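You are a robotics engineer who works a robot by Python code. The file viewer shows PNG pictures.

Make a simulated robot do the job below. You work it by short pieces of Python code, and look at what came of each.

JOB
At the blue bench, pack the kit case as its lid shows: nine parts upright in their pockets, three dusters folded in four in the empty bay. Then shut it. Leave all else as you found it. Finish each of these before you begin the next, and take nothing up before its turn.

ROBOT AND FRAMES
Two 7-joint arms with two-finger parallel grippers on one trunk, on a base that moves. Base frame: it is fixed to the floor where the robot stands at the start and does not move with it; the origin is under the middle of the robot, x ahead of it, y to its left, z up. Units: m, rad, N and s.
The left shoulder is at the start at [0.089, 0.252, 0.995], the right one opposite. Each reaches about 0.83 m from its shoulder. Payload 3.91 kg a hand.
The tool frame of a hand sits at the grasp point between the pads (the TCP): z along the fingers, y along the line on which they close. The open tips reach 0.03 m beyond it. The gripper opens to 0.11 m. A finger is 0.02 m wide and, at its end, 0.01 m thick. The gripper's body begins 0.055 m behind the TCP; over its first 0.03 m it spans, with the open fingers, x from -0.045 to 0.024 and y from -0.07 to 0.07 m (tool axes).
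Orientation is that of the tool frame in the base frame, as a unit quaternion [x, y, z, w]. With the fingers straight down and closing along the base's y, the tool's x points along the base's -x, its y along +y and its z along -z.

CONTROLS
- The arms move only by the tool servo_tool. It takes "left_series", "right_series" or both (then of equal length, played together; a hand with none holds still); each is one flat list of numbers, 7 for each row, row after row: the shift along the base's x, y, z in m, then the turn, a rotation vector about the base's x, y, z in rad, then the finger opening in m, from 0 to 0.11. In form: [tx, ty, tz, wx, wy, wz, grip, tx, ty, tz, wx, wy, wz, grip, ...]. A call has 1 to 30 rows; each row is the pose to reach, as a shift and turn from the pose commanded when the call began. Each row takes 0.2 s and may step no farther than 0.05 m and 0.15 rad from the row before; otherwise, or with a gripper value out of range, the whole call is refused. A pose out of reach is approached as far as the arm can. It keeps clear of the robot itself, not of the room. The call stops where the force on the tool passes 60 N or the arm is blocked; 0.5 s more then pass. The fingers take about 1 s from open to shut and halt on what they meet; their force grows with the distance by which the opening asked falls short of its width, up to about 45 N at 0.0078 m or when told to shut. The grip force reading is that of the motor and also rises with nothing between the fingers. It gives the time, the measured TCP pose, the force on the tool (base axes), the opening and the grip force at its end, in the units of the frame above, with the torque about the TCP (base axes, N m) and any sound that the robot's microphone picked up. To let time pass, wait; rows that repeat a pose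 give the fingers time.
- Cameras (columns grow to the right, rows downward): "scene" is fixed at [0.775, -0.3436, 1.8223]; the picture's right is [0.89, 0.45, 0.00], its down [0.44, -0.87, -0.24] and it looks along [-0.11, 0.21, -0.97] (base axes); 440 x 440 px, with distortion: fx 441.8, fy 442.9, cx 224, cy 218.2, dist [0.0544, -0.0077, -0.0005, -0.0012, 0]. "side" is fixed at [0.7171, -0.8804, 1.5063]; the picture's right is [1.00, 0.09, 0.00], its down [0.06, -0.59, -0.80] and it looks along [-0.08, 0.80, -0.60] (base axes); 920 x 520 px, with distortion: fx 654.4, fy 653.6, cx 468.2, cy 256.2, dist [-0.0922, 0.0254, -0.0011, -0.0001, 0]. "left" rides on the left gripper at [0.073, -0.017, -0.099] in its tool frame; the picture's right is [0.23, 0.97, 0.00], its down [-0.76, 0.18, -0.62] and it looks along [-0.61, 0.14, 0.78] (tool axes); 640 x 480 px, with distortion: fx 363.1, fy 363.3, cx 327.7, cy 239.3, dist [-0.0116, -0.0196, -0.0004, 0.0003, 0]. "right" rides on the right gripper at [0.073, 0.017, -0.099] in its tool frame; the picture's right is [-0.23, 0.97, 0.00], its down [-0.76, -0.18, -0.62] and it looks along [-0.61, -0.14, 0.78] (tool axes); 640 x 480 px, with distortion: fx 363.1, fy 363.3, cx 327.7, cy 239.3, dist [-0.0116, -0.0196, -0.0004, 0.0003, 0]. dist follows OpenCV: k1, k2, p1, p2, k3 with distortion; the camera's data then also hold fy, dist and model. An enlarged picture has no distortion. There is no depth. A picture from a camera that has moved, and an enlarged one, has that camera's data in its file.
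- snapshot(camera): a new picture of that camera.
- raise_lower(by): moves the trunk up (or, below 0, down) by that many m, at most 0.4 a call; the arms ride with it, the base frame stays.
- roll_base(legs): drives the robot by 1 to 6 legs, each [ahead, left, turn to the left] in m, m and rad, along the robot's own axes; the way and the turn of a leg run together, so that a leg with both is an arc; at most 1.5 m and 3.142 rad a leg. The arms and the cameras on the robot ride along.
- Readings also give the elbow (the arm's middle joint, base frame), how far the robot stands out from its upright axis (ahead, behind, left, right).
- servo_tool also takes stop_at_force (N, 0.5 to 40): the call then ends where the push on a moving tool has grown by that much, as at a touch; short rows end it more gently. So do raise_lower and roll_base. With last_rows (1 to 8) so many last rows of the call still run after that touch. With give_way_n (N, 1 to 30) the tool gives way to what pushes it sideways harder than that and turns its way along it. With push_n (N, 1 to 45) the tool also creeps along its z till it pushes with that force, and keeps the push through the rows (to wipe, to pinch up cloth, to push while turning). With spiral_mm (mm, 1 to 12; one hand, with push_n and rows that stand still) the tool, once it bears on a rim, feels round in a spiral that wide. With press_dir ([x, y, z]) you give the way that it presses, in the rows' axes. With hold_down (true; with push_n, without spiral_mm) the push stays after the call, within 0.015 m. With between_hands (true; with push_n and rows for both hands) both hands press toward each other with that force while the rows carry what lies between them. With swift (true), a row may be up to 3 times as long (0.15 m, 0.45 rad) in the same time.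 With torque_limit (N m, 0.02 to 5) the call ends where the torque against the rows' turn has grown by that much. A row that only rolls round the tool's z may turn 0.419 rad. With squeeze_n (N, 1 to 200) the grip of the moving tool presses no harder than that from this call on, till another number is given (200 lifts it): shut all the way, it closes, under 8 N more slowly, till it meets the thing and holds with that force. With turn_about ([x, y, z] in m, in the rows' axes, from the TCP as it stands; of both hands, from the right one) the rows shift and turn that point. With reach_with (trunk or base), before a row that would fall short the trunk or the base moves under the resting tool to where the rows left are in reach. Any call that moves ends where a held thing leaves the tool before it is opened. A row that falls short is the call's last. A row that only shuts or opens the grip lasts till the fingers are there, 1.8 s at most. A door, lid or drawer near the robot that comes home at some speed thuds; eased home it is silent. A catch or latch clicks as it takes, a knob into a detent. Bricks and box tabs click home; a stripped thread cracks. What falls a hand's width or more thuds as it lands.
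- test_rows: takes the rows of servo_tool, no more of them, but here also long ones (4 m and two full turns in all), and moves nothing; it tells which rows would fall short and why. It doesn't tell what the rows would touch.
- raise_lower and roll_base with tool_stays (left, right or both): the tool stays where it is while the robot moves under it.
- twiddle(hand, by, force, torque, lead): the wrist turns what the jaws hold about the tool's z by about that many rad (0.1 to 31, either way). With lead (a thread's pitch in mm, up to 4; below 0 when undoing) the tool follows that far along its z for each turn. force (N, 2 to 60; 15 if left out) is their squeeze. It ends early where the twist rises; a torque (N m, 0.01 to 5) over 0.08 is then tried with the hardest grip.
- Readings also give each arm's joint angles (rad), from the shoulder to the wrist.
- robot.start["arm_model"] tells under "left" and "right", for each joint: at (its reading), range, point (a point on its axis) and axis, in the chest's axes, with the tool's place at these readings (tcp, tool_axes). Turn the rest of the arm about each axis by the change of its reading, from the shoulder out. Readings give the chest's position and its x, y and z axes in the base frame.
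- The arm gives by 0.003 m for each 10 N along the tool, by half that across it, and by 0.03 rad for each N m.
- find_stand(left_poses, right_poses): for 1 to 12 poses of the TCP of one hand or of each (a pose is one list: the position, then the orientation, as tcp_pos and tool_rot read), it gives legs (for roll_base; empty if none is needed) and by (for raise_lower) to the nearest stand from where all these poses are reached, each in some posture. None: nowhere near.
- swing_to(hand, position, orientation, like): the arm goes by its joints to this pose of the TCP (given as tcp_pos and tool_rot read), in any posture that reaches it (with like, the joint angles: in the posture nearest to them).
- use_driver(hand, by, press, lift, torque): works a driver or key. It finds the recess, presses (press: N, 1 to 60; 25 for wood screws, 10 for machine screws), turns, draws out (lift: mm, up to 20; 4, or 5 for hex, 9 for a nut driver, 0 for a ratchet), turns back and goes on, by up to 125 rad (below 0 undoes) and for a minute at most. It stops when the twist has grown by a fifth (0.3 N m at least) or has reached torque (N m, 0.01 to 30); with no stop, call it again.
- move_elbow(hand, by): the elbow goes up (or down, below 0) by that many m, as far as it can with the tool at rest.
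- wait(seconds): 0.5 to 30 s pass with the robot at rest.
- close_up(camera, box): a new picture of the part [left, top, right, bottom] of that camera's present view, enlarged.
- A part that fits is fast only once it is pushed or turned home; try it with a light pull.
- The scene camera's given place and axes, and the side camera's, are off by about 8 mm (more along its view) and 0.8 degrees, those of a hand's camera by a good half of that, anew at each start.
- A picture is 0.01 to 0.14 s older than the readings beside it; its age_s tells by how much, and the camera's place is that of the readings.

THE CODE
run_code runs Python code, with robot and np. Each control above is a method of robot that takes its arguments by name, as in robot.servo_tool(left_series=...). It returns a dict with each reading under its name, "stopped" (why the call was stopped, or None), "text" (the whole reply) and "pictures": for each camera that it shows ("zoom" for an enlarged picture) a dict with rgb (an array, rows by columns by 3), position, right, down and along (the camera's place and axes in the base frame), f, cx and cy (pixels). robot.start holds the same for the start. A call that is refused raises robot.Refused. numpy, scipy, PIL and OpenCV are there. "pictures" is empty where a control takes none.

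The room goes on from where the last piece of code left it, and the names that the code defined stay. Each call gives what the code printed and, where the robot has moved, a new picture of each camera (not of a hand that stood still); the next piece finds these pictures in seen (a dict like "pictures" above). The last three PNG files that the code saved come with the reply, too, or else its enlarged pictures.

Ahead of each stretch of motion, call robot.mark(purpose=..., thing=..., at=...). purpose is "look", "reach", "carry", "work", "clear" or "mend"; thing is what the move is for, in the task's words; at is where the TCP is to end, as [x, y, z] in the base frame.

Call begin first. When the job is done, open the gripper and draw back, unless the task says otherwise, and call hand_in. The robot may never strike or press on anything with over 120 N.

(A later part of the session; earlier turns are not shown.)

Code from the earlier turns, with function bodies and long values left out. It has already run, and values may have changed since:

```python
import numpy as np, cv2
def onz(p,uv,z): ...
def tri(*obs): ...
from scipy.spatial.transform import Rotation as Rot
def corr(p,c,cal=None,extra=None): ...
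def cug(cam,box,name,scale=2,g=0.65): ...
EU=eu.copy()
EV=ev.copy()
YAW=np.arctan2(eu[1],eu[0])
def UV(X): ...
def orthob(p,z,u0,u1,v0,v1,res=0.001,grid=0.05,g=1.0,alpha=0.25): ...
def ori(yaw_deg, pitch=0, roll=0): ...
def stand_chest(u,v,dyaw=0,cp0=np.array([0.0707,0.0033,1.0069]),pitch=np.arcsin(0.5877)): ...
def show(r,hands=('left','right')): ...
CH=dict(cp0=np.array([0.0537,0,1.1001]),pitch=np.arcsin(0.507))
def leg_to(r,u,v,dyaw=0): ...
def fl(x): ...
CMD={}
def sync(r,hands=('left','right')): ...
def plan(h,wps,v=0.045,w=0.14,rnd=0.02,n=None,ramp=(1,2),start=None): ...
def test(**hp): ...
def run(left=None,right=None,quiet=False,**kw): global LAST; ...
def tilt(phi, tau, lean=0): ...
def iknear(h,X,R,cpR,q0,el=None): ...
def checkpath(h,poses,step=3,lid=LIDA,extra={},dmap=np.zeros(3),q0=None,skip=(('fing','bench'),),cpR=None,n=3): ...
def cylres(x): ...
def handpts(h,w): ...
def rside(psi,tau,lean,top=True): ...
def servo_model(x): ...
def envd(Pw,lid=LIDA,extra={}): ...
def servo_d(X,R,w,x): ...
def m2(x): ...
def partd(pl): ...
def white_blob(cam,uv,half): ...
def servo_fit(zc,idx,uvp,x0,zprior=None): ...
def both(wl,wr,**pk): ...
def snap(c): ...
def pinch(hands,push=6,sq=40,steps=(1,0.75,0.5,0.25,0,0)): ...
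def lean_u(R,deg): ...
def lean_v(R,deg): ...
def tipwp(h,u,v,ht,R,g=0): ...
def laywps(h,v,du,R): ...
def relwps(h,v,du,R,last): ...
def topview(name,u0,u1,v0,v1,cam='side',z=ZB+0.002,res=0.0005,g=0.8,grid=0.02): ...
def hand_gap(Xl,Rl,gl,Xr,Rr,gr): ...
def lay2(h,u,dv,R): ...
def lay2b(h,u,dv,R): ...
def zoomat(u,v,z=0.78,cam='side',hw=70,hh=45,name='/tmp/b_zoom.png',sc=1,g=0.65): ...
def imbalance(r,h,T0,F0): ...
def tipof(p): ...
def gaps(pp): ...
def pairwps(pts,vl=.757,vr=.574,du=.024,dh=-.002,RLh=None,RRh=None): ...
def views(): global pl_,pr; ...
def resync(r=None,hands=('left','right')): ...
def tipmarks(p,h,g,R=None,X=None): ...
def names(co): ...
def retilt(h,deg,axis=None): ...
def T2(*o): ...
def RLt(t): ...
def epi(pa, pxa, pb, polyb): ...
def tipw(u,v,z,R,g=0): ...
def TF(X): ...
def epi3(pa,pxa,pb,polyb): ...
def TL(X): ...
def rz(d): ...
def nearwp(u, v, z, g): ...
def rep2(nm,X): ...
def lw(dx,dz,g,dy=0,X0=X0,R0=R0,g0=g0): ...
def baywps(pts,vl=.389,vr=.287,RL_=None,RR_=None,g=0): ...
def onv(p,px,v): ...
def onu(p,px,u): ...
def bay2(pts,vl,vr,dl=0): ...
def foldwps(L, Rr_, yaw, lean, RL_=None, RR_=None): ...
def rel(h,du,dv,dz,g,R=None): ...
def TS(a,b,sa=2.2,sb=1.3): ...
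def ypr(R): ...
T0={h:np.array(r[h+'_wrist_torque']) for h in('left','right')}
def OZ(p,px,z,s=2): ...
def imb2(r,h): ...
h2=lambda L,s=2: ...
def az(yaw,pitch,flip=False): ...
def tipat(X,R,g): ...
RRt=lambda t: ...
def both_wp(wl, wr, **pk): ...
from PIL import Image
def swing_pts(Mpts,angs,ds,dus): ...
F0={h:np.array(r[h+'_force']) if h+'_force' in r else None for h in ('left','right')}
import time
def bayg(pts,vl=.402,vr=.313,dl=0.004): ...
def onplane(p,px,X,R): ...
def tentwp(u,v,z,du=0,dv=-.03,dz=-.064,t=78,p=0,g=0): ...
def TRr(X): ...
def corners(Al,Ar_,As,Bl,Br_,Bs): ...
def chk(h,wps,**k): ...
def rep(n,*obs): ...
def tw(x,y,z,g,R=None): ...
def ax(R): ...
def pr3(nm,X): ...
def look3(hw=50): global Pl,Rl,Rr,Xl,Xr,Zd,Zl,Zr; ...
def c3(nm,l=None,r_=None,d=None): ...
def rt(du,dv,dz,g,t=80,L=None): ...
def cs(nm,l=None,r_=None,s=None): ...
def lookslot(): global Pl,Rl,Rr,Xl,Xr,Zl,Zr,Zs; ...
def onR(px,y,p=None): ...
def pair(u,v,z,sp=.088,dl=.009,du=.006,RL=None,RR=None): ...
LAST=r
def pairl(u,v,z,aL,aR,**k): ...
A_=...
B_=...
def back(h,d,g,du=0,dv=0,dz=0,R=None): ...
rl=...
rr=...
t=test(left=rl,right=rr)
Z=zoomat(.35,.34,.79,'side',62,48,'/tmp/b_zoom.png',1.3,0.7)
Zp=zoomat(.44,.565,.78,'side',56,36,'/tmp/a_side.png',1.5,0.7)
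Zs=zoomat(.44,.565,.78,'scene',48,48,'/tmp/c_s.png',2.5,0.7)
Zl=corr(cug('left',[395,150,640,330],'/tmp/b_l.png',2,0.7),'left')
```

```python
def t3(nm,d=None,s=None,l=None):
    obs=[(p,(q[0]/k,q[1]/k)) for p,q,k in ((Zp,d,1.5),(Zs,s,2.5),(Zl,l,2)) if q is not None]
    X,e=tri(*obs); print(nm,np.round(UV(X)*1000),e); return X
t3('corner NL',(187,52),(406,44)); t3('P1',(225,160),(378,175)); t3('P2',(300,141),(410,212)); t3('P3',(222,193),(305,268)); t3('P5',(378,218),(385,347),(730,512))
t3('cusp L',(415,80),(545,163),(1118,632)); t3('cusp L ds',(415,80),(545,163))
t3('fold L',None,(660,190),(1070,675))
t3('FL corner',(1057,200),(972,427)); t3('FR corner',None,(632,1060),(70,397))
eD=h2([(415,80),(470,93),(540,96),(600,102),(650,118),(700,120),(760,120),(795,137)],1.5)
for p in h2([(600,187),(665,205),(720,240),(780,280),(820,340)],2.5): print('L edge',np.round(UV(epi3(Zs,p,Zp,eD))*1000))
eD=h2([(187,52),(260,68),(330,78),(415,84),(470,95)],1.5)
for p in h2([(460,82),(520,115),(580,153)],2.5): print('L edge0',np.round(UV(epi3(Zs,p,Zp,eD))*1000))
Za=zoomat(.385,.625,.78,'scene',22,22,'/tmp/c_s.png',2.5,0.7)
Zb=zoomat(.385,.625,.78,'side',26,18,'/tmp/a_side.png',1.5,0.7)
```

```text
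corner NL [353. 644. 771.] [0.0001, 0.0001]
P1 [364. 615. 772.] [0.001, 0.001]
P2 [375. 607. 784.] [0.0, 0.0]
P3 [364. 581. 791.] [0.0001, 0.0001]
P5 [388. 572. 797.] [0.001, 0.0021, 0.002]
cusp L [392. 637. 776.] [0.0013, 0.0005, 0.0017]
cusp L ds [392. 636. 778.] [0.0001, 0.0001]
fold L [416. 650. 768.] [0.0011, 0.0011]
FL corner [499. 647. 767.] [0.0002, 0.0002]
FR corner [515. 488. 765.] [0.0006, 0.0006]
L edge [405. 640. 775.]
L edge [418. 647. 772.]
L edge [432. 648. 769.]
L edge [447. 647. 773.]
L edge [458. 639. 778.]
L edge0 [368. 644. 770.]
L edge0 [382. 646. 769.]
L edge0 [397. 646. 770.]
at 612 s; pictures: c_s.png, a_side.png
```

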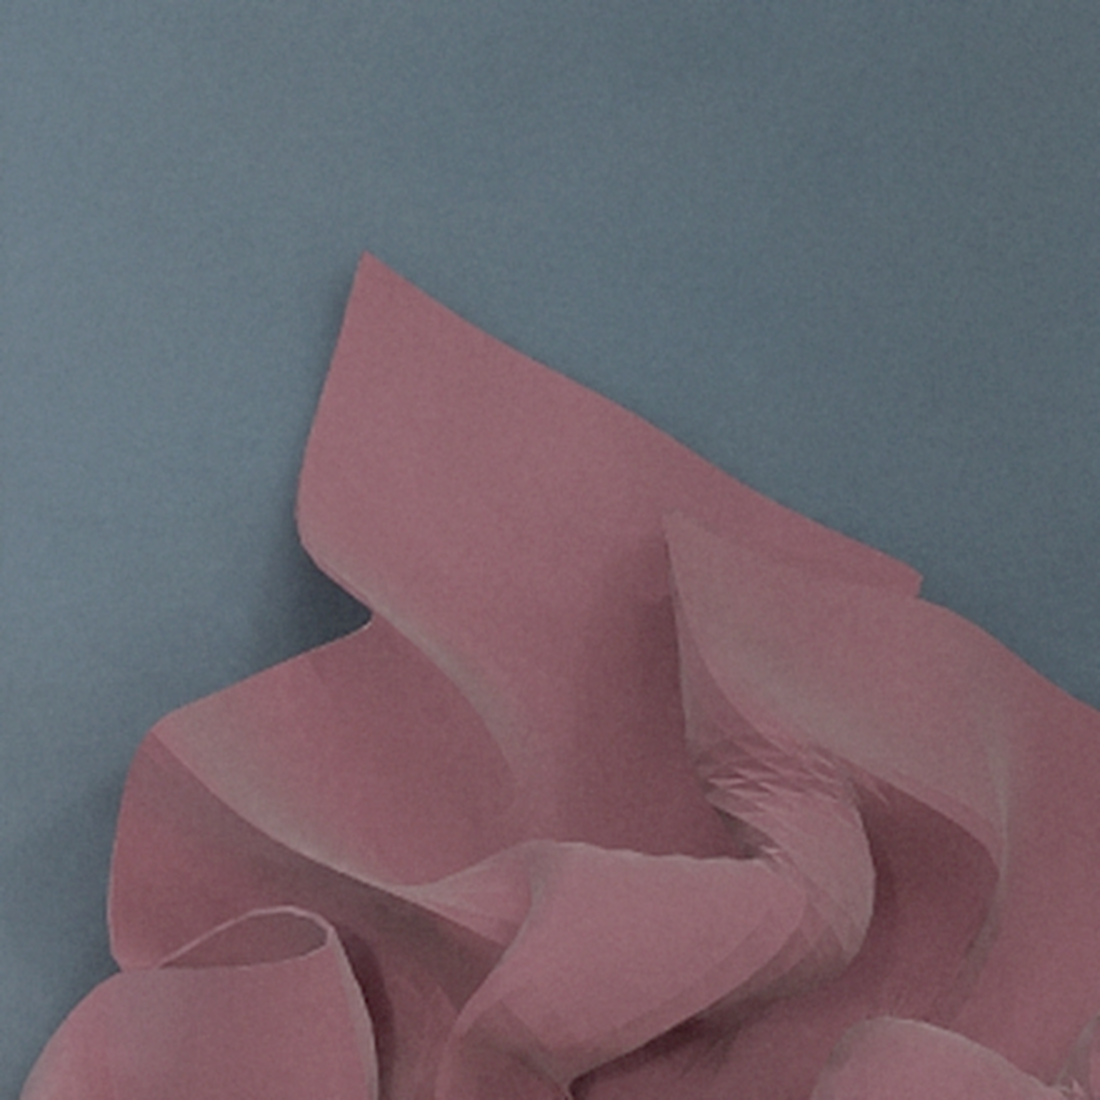

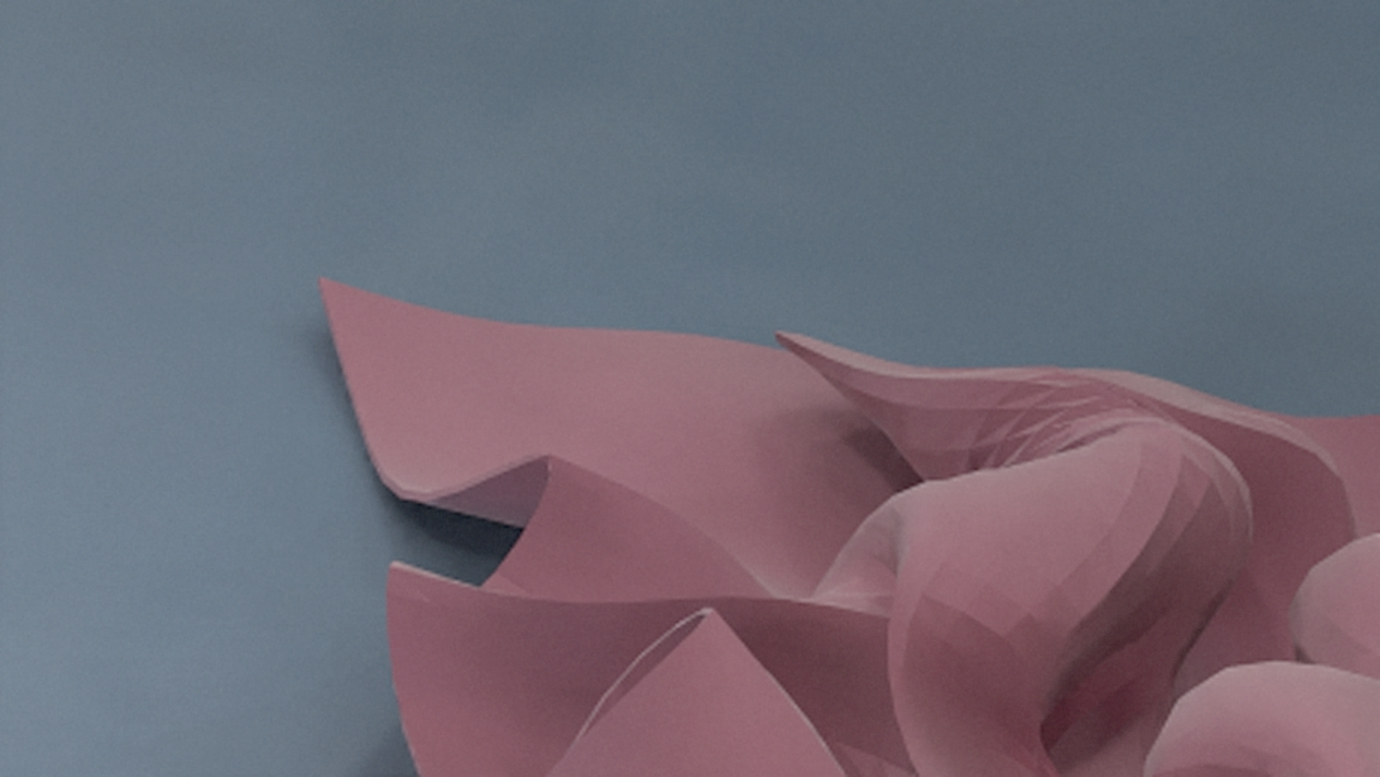

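```python
dg=np.array([0.83,-0.55]); dg/=np.linalg.norm(dg); lat=np.array([-dg[1],dg[0]])
def Rp(p,tilt=4,yaw=-123): return ori(yaw)*Rot.from_euler('y',np.radians(p))*Rot.from_euler('x',np.radians(tilt))
for p in (10,16):
    print(p,ax(Rp(p)))
C=np.array([.353,.644])
for p in (6,12,18):
    c=C+.010*dg+.004*lat+np.array([.003,.006])
    w=tipwp('right',*c,.002,Rp(p),.032)
    pr_=plan('right',[tipwp('right',.30,.50,.16,lean_v(ori(-100,0),18),.03),tipwp('right',*c,.06,Rp(p),.032),w])
    print(p); checkpath('right',pr_,step=6)
```

```text
10 [[0.54, 0.83, 0.17], [0.84, -0.53, -0.07], [0.04, 0.18, -0.98]]
16 [[0.52, 0.81, 0.28], [0.85, -0.53, -0.07], [0.09, 0.27, -0.96]]
6
0 [283. 297. 937.] e0.000 m0.47 el [ 0.03 -0.03  1.06] [('fing-case', 102), ('body-case', 152), ('fing-lid', 183)]
6 [323. 544. 919.] e0.000 m0.49 el [0.16 0.23 1.08] [('fing-case', 130), ('body-lid', 141), ('fing-lid', 163)]
11 [367. 645. 796.] e0.075 m0.05 el [0.12 0.38 1.03] [('body-bench', 79), ('cam-bench', 121), ('wrist-lid', 123)]
12
0 [283. 297. 937.] e0.000 m0.47 el [ 0.03 -0.03  1.06] [('fing-case', 102), ('body-case', 152), ('fing-lid', 183)]
6 [322. 543. 919.] e0.000 m0.51 el [0.16 0.23 1.07] [('fing-case', 130), ('body-lid', 142), ('fing-lid', 163)]
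11 [365. 642. 795.] e0.102 m0.00 el [0.11 0.39 1.03] [('body-bench', 75), ('wrist-lid', 87), ('fore-lid', 116)]
18
0 [283. 297. 937.] e0.000 m0.47 el [ 0.03 -0.03  1.06] [('fing-case', 102), ('body-case', 152), ('fing-lid', 183)]
6 [321. 541. 919.] e0.000 m0.54 el [0.16 0.22 1.07] [('fing-case', 130), ('body-lid', 142), ('body-case', 161)]
11 [364. 640. 794.] e0.000 m0.05 el [0.12 0.38 1.02] [('body-bench', 68), ('cam-bench', 132), ('body-case', 139)]
at 612 s; pictures: none, as the robot has not moved
```

```python
c=C+.010*dg+.003*lat+np.array([.003,.006])
cpR=stand_chest(-.25,.63,0,**CH)
checkpath('right',[tipwp('right',*c,.06,Rp(8),.032),tipwp('right',*c,.0,Rp(8),.032),tipw(.20,.57,1.125,Rp(8,0))],1,cpR=cpR,n=2)
checkpath('left',[tipw(.20,.70,.97,lean_v(ori(45,10),-40),.02),tipw(.16,.76,1.03,RLt(66),.02),tipw(.17,.57,1.04,RLt(72),.02)],1,cpR=cpR,n=2)
robot.mark(purpose='reach',thing='pink duster corner',at=fl(tipwp('right',*c,.0,Rp(8),.032)[0]))
leg=leg_to(LAST,-.25,.63); print(leg)
r=robot.roll_base(legs=[leg]); sync(r); LAST=r; show(r,['left','right']); print(np.round(UV(np.array(list(r['robot x, y, heading'][:2])+[0])),3), r['robot x, y, heading'][2]-YAW)
assert r['stopped'] is None
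wl=[tipw(.215,.70,.96,lean_v(ori(45,14),-42),.02),tipw(.16,.77,1.02,RLt(66),.02)]
wr=[tipwp('right',.325,.53,.13,lean_v(ori(-104,0),16),.028),tipwp('right',*c,.05,Rp(8),.032)]
pp=both(wl,wr,v=0.035,w=0.13,rnd=0.04)
g_=gaps(pp); print(len(pp['left']),g_); t=test(**pp); print(t); assert 'every row' in t and min(a for a,b in g_)>30
checkpath('left',pp['left'],step=5); checkpath('right',pp['right'],step=5)
r=run(**pp)
pr=corr(snap('right'),'right')
Zr=corr(cug('right',[190,20,470,230],'/tmp/b_r.png',2,0.7),'right')
Image.fromarray(orthob(pr,.772,.32,.43,.58,.69,0.00012,0.01,0.7)).save('/tmp/tl.png')
```

```text
0 [366. 643. 853.] e0.000 m0.46 el [0.15 0.39 1.04] [('body-bench', 136), ('cam-wall', 140)]
1 [366. 643. 793.] e0.000 m0.44 el [0.14 0.4  1.01] [('body-bench', 76), ('cam-bench', 121)]
2 [ 198.  567. 1151.] e0.000 m0.07 el [0.13 0.28 1.19] [('cam-shelf', 267), ('upper-bench', 307)]
0 [197. 714. 992.] e0.000 m0.38 el [0.07 1.1  1.11] [('fore-shelf', 112), ('wrist-shelf', 114)]
1 [ 160.  784. 1041.] e0.000 m0.33 el [-0.04  1.19  1.07] [('body-shelf', 106), ('wrist-shelf', 115)]
2 [ 170.  595. 1048.] e0.000 m0.39 el [0.09 1.07 1.09] [('fore-shelf', 116), ('wrist-shelf', 137)]
[-0.00293203086219193, 0.1497703068273436, -0.00890139674028012]
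t=614.1 stopped=None
  left uvz [257.9 583.9 938.5] ypr [ 10.3  28.4 -28.3] w 0.0196 gf 0.1 F [0.0, -0.8, 0.9] q [ 2.21  0.33 -1.72  1.95 -2.13  1.08 -1.27] el [0.15 0.96 1.13]
  right uvz [275.3 414.8 935. ] ypr [-77.  -23.4  30.9] w 0.0199 gf 0.0 F [-1.0, -0.1, 0.4] q [ 1.86  1.1  -1.32  2.08 -1.75  1.   -0.7 ] el [-0.01  0.1   1.06]
[-0.248  0.634  0.   ] -0.002098603259719861
17 [(108, 152), (110, 159), (114, 168), (121, 177), (130, 186), (141, 196), (155, 206), (159, 216), (159, 222), (155, 230), (153, 239), (154, 251), (158, 264), (163, 278), (171, 294), (179, 307), (183, 313)]
every row is in reach
0 [254. 595. 942.] e0.000 m0.54 el [0.14 0.98 1.13] [('fore-shelf', 115), ('elbow-shelf', 115), ('upper-shelf', 126)]
5 [223. 679. 970.] e0.000 m0.42 el [0.1  1.07 1.12] [('fore-shelf', 112), ('elbow-shelf', 133), ('wrist-shelf', 137)]
10 [192. 743. 999.] e0.000 m0.37 el [0.04 1.14 1.1 ] [('wrist-shelf', 94), ('body-shelf', 98), ('fore-shelf', 112)]
15 [ 162.  790. 1028.] e0.000 m0.33 el [-0.04  1.19  1.08] [('body-shelf', 105), ('wrist-shelf', 112), ('cam-shelf', 131)]
16 [ 160.  794. 1031.] e0.000 m0.32 el [-0.05  1.19  1.08] [('body-shelf', 107), ('wrist-shelf', 115), ('cam-shelf', 128)]
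0 [279. 423. 934.] e0.000 m0.46 el [0.01 0.1  1.06] [('fing-case', 96), ('body-case', 148), ('fing-lid', 174)]
5 [308. 485. 927.] e0.000 m0.68 el [0.09 0.18 1.07] [('fing-case', 106), ('body-lid', 151), ('fing-lid', 153)]
10 [337. 559. 899.] e0.000 m0.57 el [0.14 0.28 1.06] [('fing-case', 130), ('body-lid', 130), ('body-case', 153)]
15 [363. 636. 848.] e0.000 m0.50 el [0.15 0.38 1.05] [('body-bench', 130), ('cam-wall', 143), ('body-lid', 161)]
16 [366. 643. 843.] e0.000 m0.47 el [0.15 0.39 1.05] [('body-bench', 126), ('cam-wall', 140), ('body-wall', 162)]
t=617.9 stopped=None
  left uvz [ 160.4  794.2 1031.5] ypr [ 89.9 -66.1   0.1] w 0.0196 gf 0.0 F [-2.0, 0.1, 1.1] q [ 1.86  1.26 -1.26  2.19 -0.73  0.83 -0.96] el [-0.05  1.19  1.07]
  right uvz [365.2 643.4 843.5] ypr [-123.1   -8.    -4.2] w 0.0318 gf 0.2 F [-1.1, -0.2, -0.1] q [ 1.95  0.07 -1.51  0.99 -1.64  1.4  -0.09] el [0.15 0.39 1.05]
   > left joints allow a turn about the tool's z of: [2.443, -4.538] | right joints allow a turn about the tool's z of: [3.142, -2.793]
at 618 s; pictures: scene, right, left, side, b_r.png, tl.png
```

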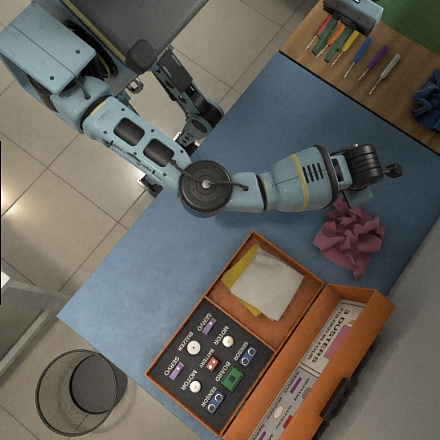

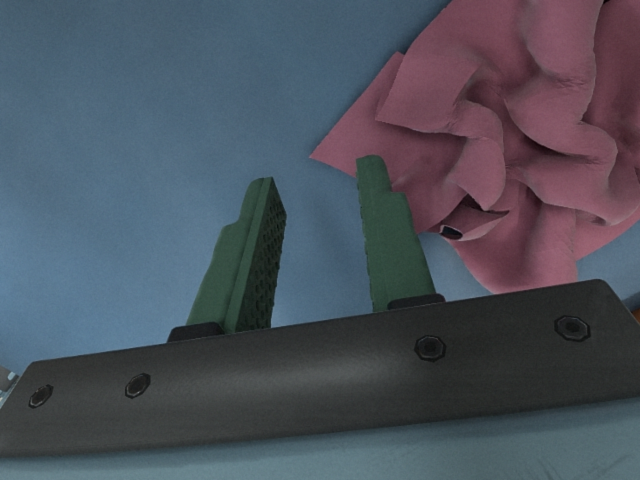

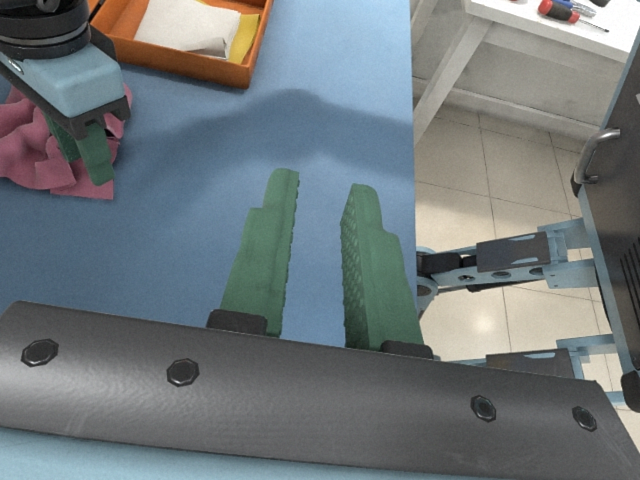

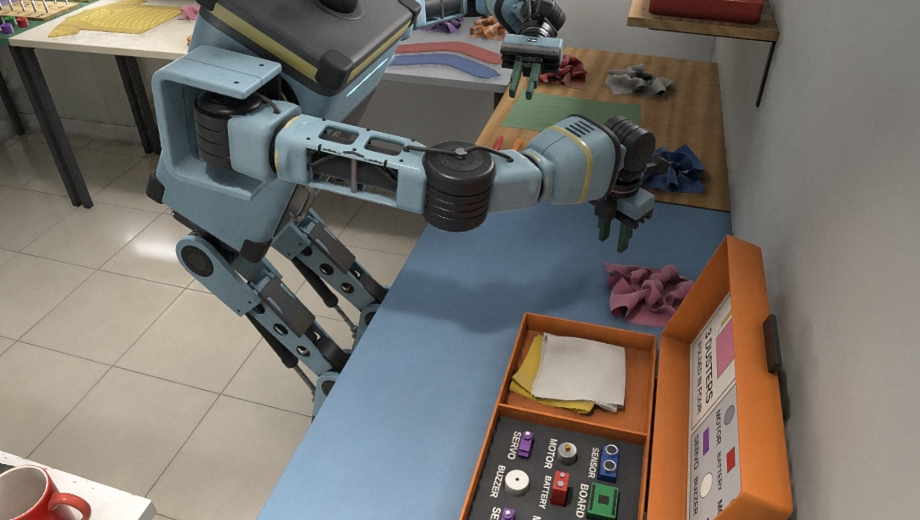

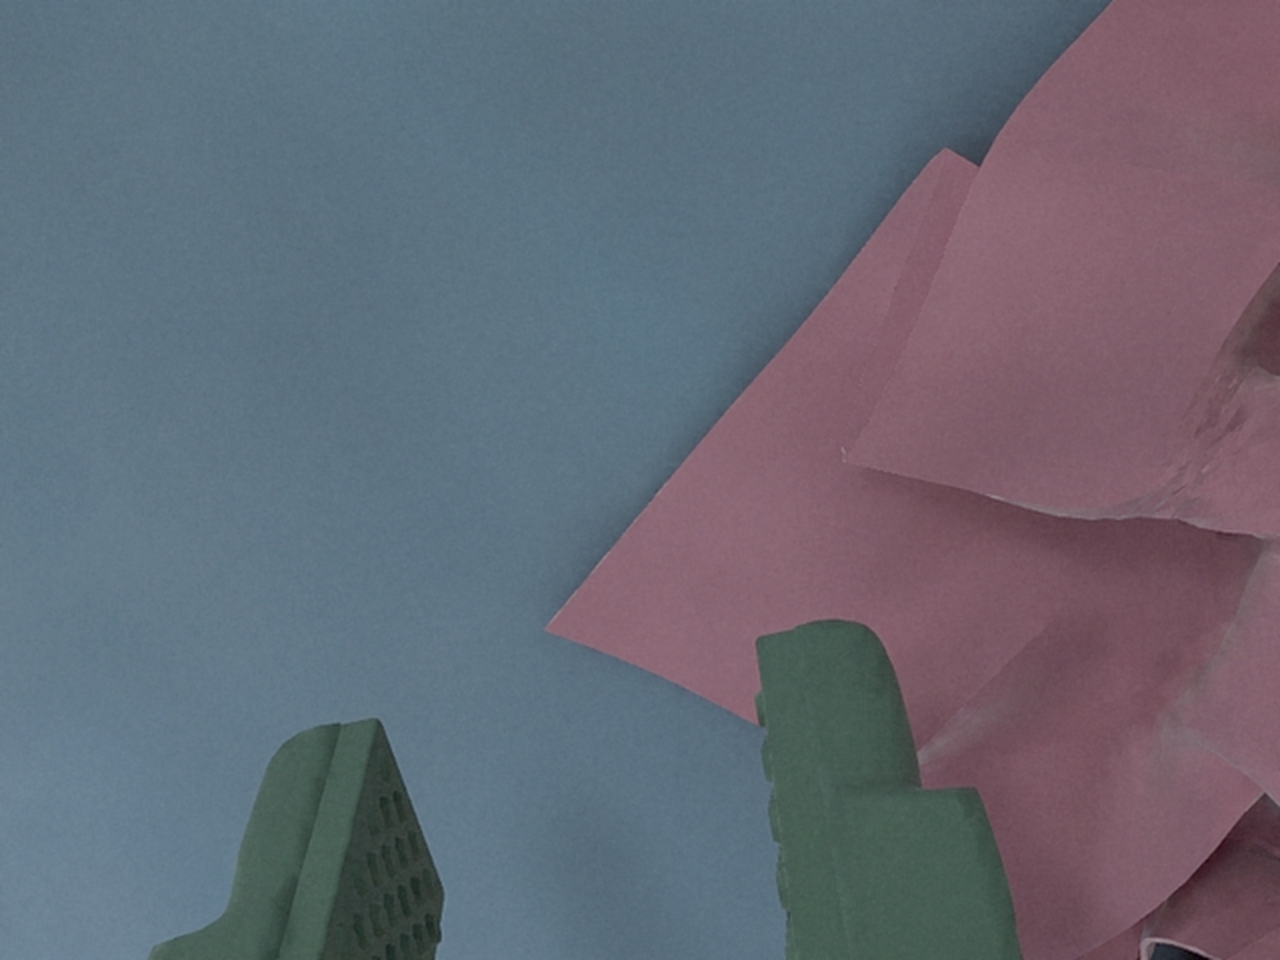

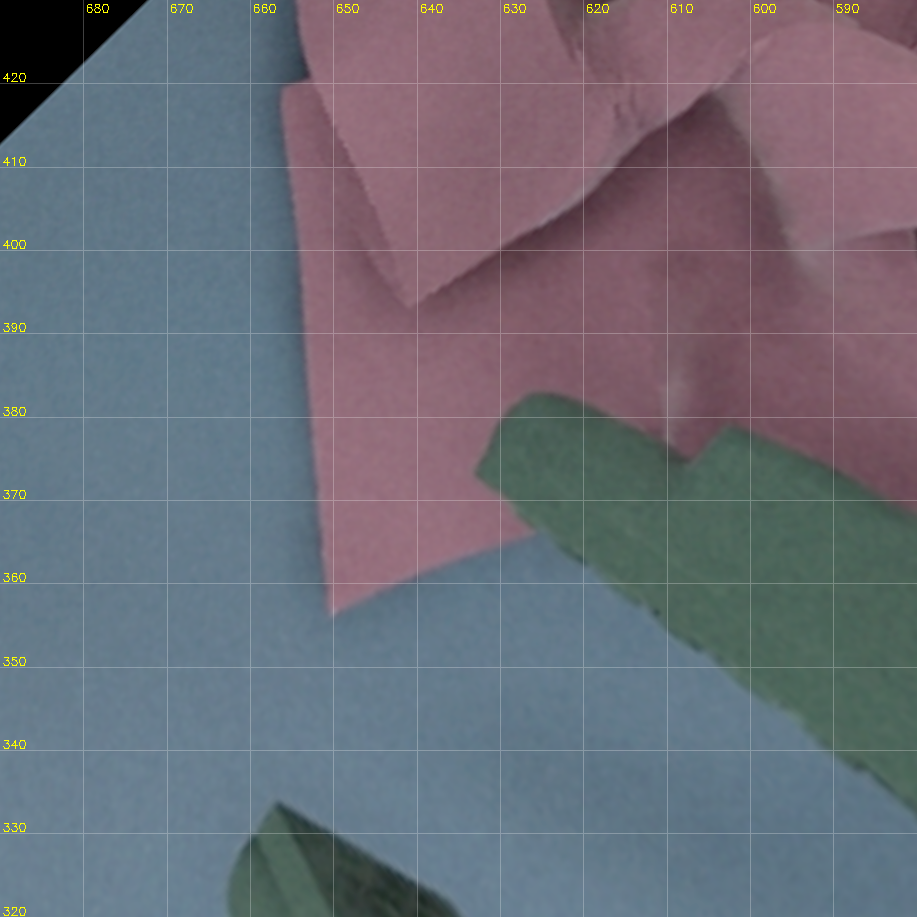

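```python
C2=np.array([.3563,.6503]); c=C2+.0105*dg+.002*lat
Rq=Rp(8,-3.5); print(ax(Rq))
wr=[tipwp('right',*c,.02,Rq,.032),tipwp('right',*c,.005,Rq,.032)]
r=run(right=plan('right',wr,v=0.014))
F0['right']=np.array(r['right_contact_force']); T0['right']=np.array(r['right_wrist_torque'])
r=run(right=[CMD['right']]*3,push_n=6)
print(imb2(r,'right'), np.round(UV(tipof(CMD['right']))*1000,1))
Zr=corr(cug('right',[220,90,440,290],'/tmp/b_r.png',2,0.7),'right')
Zl=corr(cug('left',[40,130,160,240],'/tmp/a_l.png',2,0.7),'left')
```

```text
[[0.54, 0.83, 0.14], [0.83, -0.55, 0.06], [0.13, 0.08, -0.99]]
t=619.2 stopped=None
  right uvz [363.6 644.1 798.2] ypr [-122.9   -7.9    3.2] w 0.0318 gf 0.0 F [-0.8, -0.2, -0.1] q [ 1.9   0.06 -1.6   1.05 -1.78  1.3   0.01] el [0.15 0.39 1.03]
   > right joints allow a turn about the tool's z of: [2.967, -2.967]
t=620.2 stopped=None
  right uvz [364.1 644.2 795.2] ypr [-122.9   -8.     3. ] w 0.0318 gf 0.2 F [-2.5, -1.4, 8.2] q [ 1.9   0.06 -1.6   1.04 -1.78  1.3   0.  ] el [0.15 0.39 1.03]
   > right joints allow a turn about the tool's z of: [2.967, -2.967]
{'Fz': np.float64(8.5), 'y_mm': np.float64(-28.1), 'x_mm': np.float64(1.2), 'ydir_v': -0.55} [367.2 646.5 769.2]
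at 620 s; pictures: scene, right, side, b_r.png, a_l.png
```

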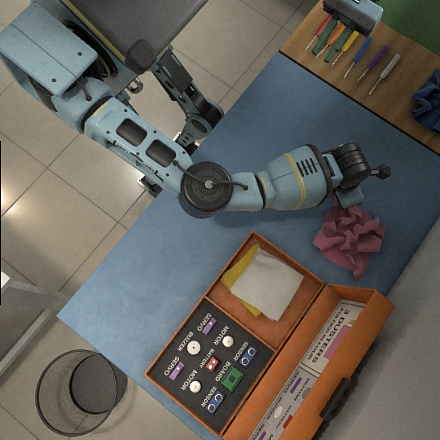

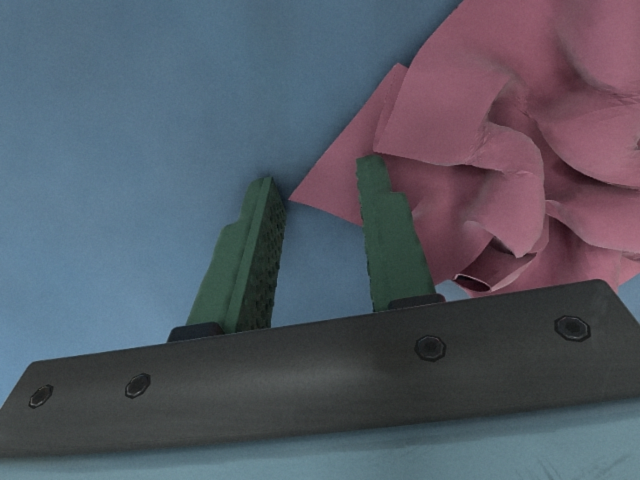

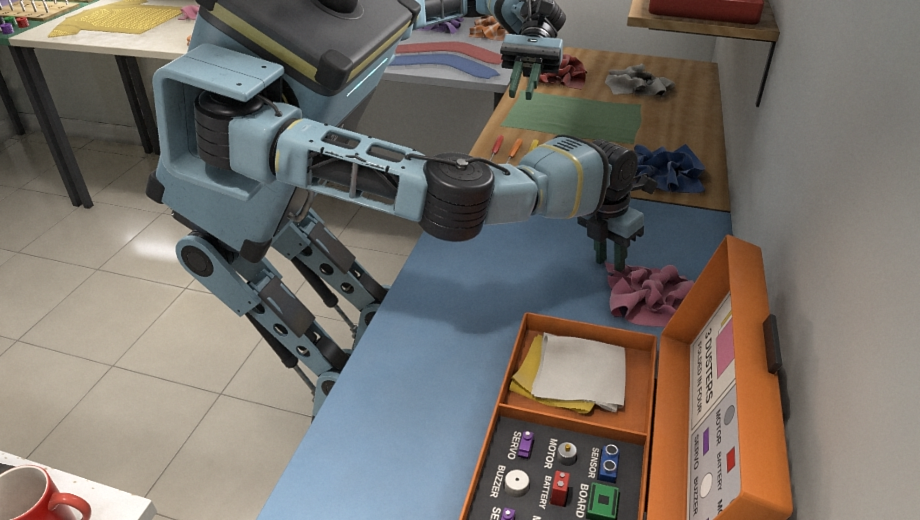

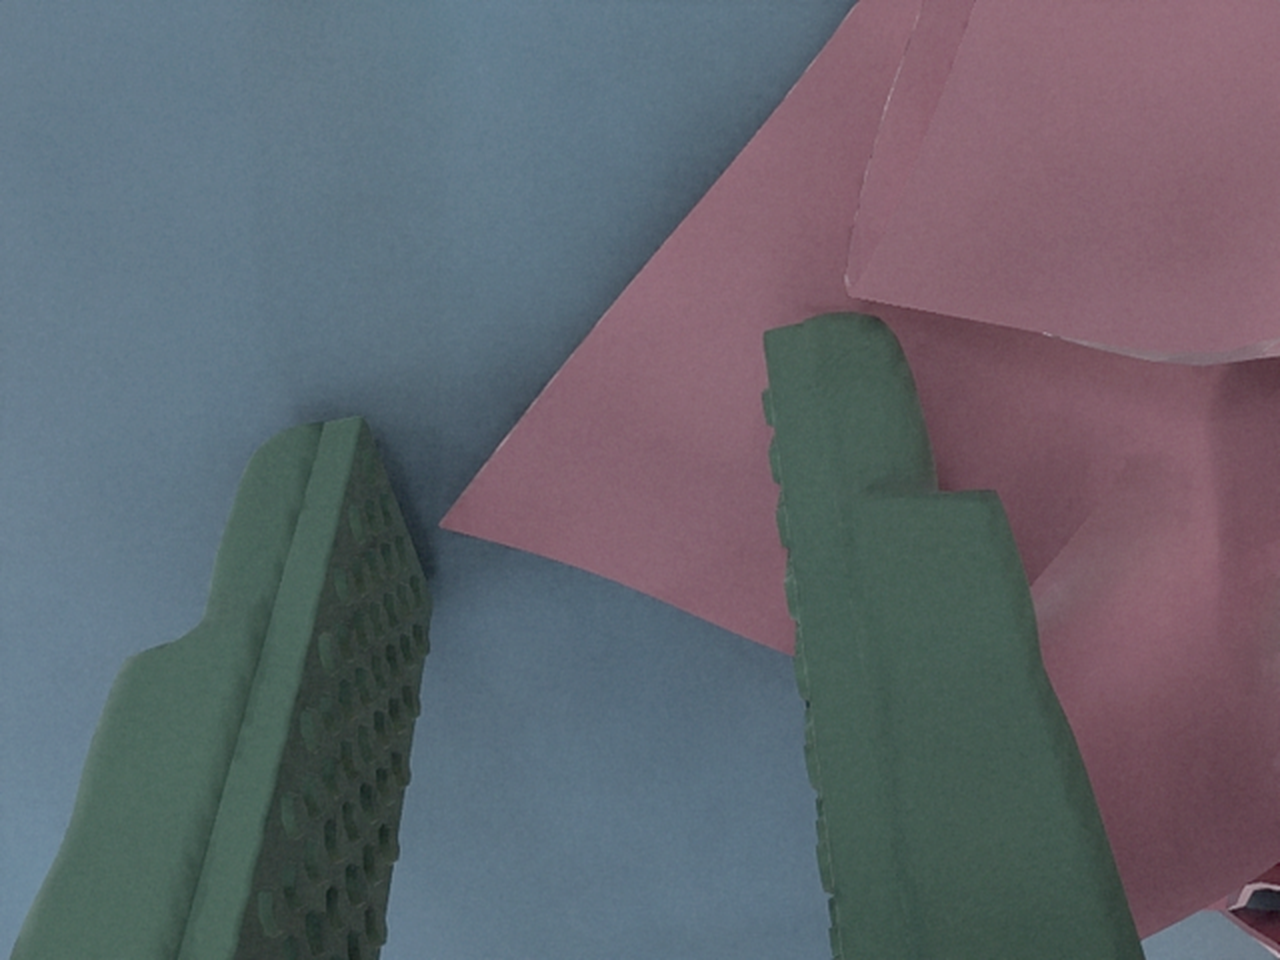

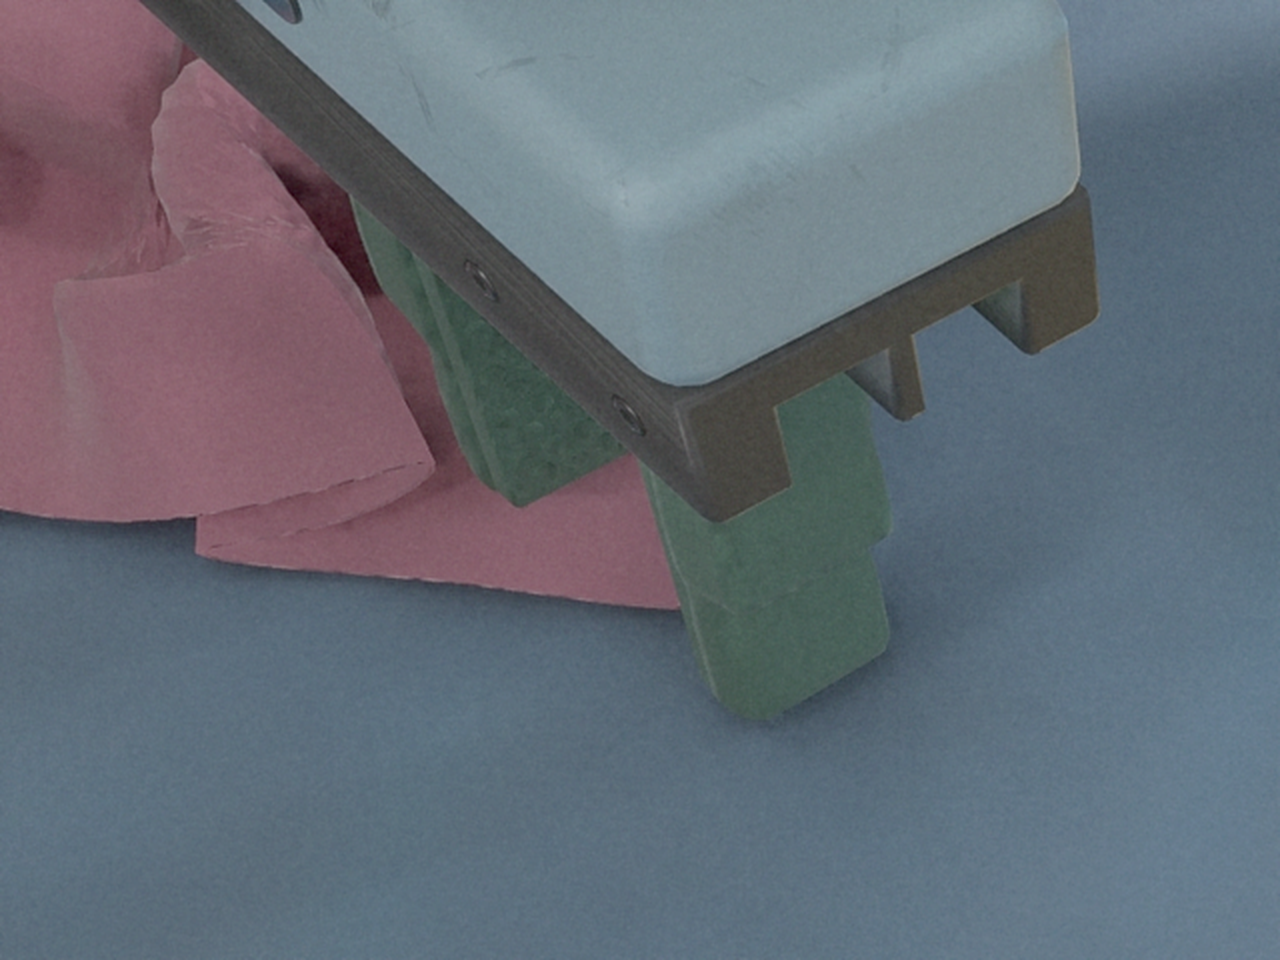

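```python
r=pinch(['right'],push=5,steps=(0.66,0.33,0))
Zr=corr(cug('right',[220,90,440,290],'/tmp/b_r.png',2,0.7),'right')
```

```text
t=622.0 stopped=None
  right uvz [364.5 644.5 794.4] ypr [-123.1   -8.1    3.6] w 0.0014 gf 45.0 F [-1.2, -0.5, 4.4] q [ 1.9   0.06 -1.6   1.04 -1.79  1.3   0.02] el [0.15 0.39 1.03]
   > right joints allow a turn about the tool's z of: [2.967, -2.967]
at 622 s; pictures: scene, right, side, b_r.png
```

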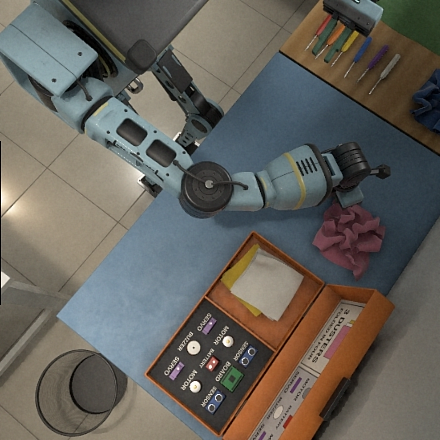

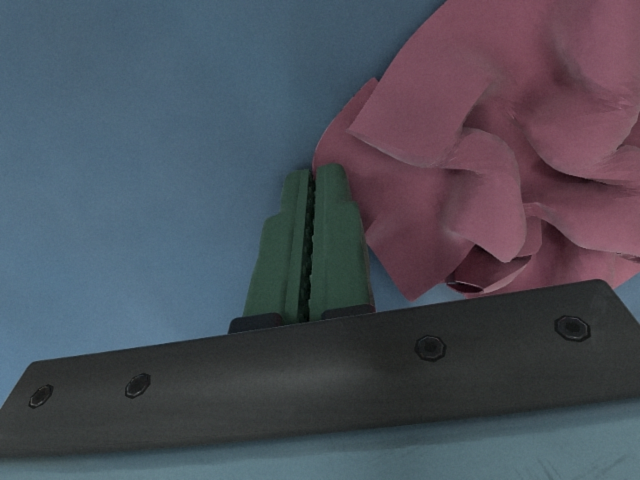

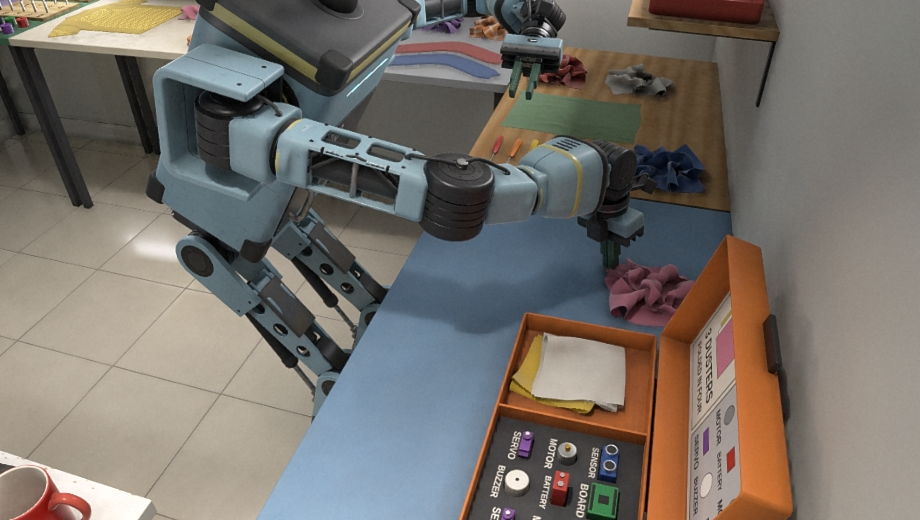

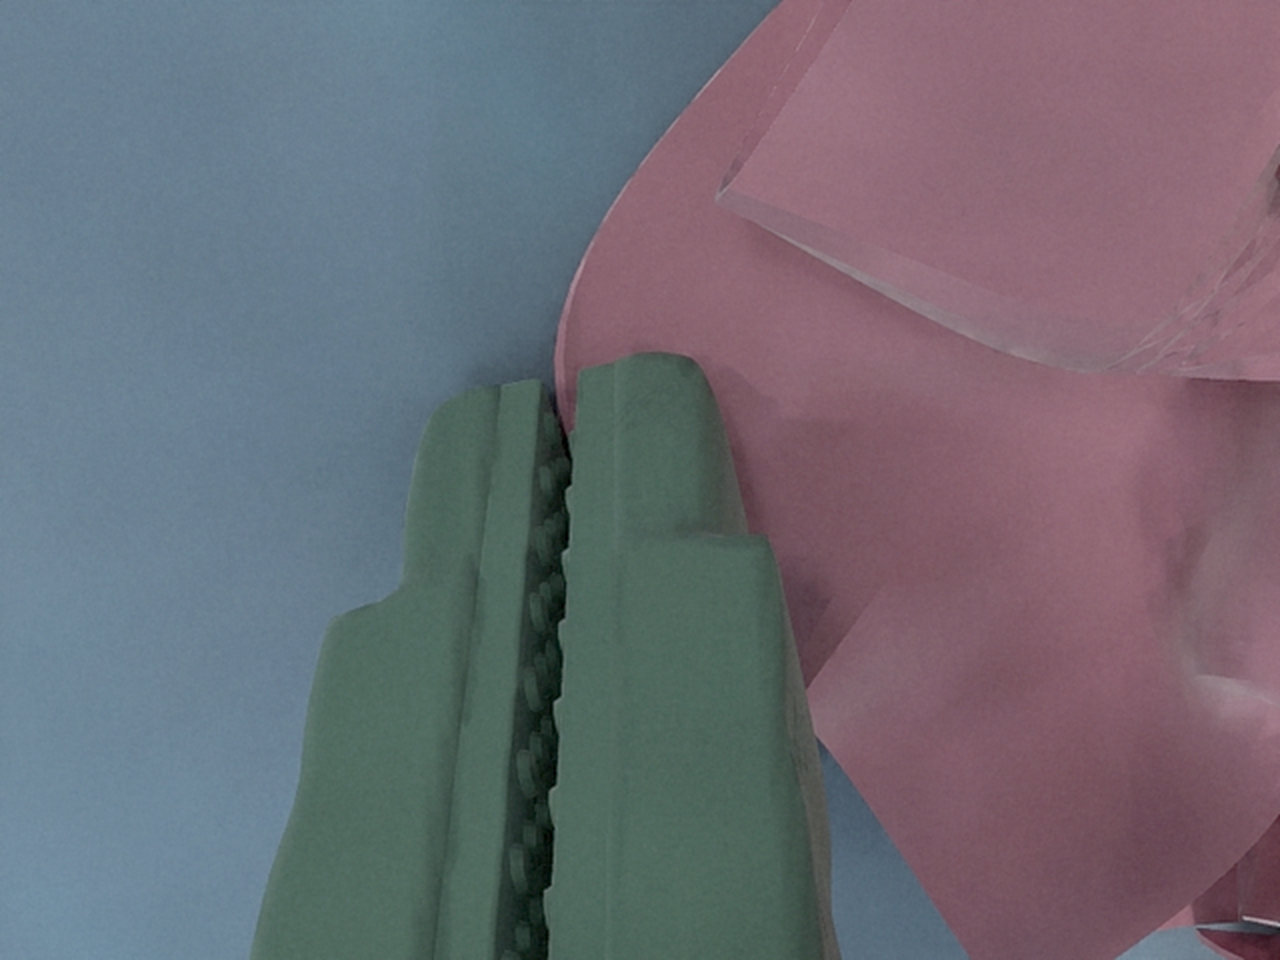

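```python
resync(hands=('right',)); CMD['right'][2]=0
t0=UV(tipof(CMD['right']))
for yw in (-123,-100,-80):
    checkpath('right',[tipw(.34,.64,.87,Rp(8,0)),tipw(.21,.58,1.12,Rp(6,0,yw))],1,n=1)
wr=[tipw(t0[0],t0[1],.80,CMD['right'][1]),tipw(.345,.635,.89,Rp(8,-2)),tipw(.27,.61,1.04,Rp(8,0,-115)),tipw(.21,.585,1.118,Rp(8,0,-105))]
pr_=plan('right',wr,v=0.028,w=0.1,ramp=(2,3))
print(len(pr_),[int(1000*hand_gap(*CMD['left'],*p)[0]) for p in pr_][::3]); t=test(right=pr_); print(t); assert 'every row' in t
checkpath('right',pr_,step=5)
robot.mark(purpose='carry',thing='pink duster',at=fl(wr[-1][0]))
r=run(right=pr_); time.sleep(3)
Z=zoomat(.21,.585,.95,'side',110,110,'/tmp/b_zoom.png',1.5,0.7)
Zl=corr(cug('left',[60,0,460,300],'/tmp/a_l.png',2,0.7),'left')
```

```text
0 [338. 637. 896.] e0.000 m0.54 el [0.15 0.36 1.08] [('cam-wall', 174)]
1 [ 209.  578. 1146.] e0.000 m0.12 el [0.12 0.29 1.2 ] [('cam-shelf', 248)]
0 [338. 637. 896.] e0.000 m0.54 el [0.15 0.36 1.08] [('cam-wall', 174)]
1 [ 210.  577. 1146.] e0.000 m0.12 el [0.13 0.29 1.2 ] [('cam-shelf', 243)]
0 [338. 637. 896.] e0.000 m0.54 el [0.15 0.36 1.08] [('cam-wall', 174)]
1 [ 210.  577. 1146.] e0.000 m0.11 el [0.13 0.29 1.2 ] [('cam-shelf', 242)]
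17 [188, 156, 138, 141, 168, 189]
every row is in reach
0 [365. 644. 805.] e0.000 m0.47 el [0.15 0.39 1.03] [('body-bench', 88), ('cam-bench', 137), ('cam-wall', 154)]
5 [336. 630. 927.] e0.000 m0.50 el [0.15 0.35 1.09] [('cam-wall', 179), ('cam-shelf', 187), ('body-lid', 196)]
10 [ 279.  610. 1045.] e0.000 m0.31 el [0.14 0.32 1.15] [('cam-shelf', 193), ('cam-wall', 240), ('body-shelf', 246)]
15 [ 213.  583. 1138.] e0.000 m0.16 el [0.13 0.29 1.19] [('cam-shelf', 238), ('body-shelf', 300), ('fing-shelf', 303)]
16 [ 209.  581. 1144.] e0.000 m0.15 el [0.13 0.29 1.2 ] [('cam-shelf', 243), ('body-shelf', 303), ('fing-shelf', 306)]
t=625.8 stopped=None
  right uvz [ 208.1  581.4 1141.7] ypr [-105.3   -8.1   -0.3] w 0.0014 gf 45.5 F [-1.0, -0.1, -0.3] q [ 2.48  0.39 -1.34  1.65 -1.18  1.76  0.06] el [0.12 0.28 1.22]
   > right joints allow a turn about the tool's z of: [3.142, -3.142]
at 630 s; pictures: scene, right, side, b_zoom.png, a_l.png
```

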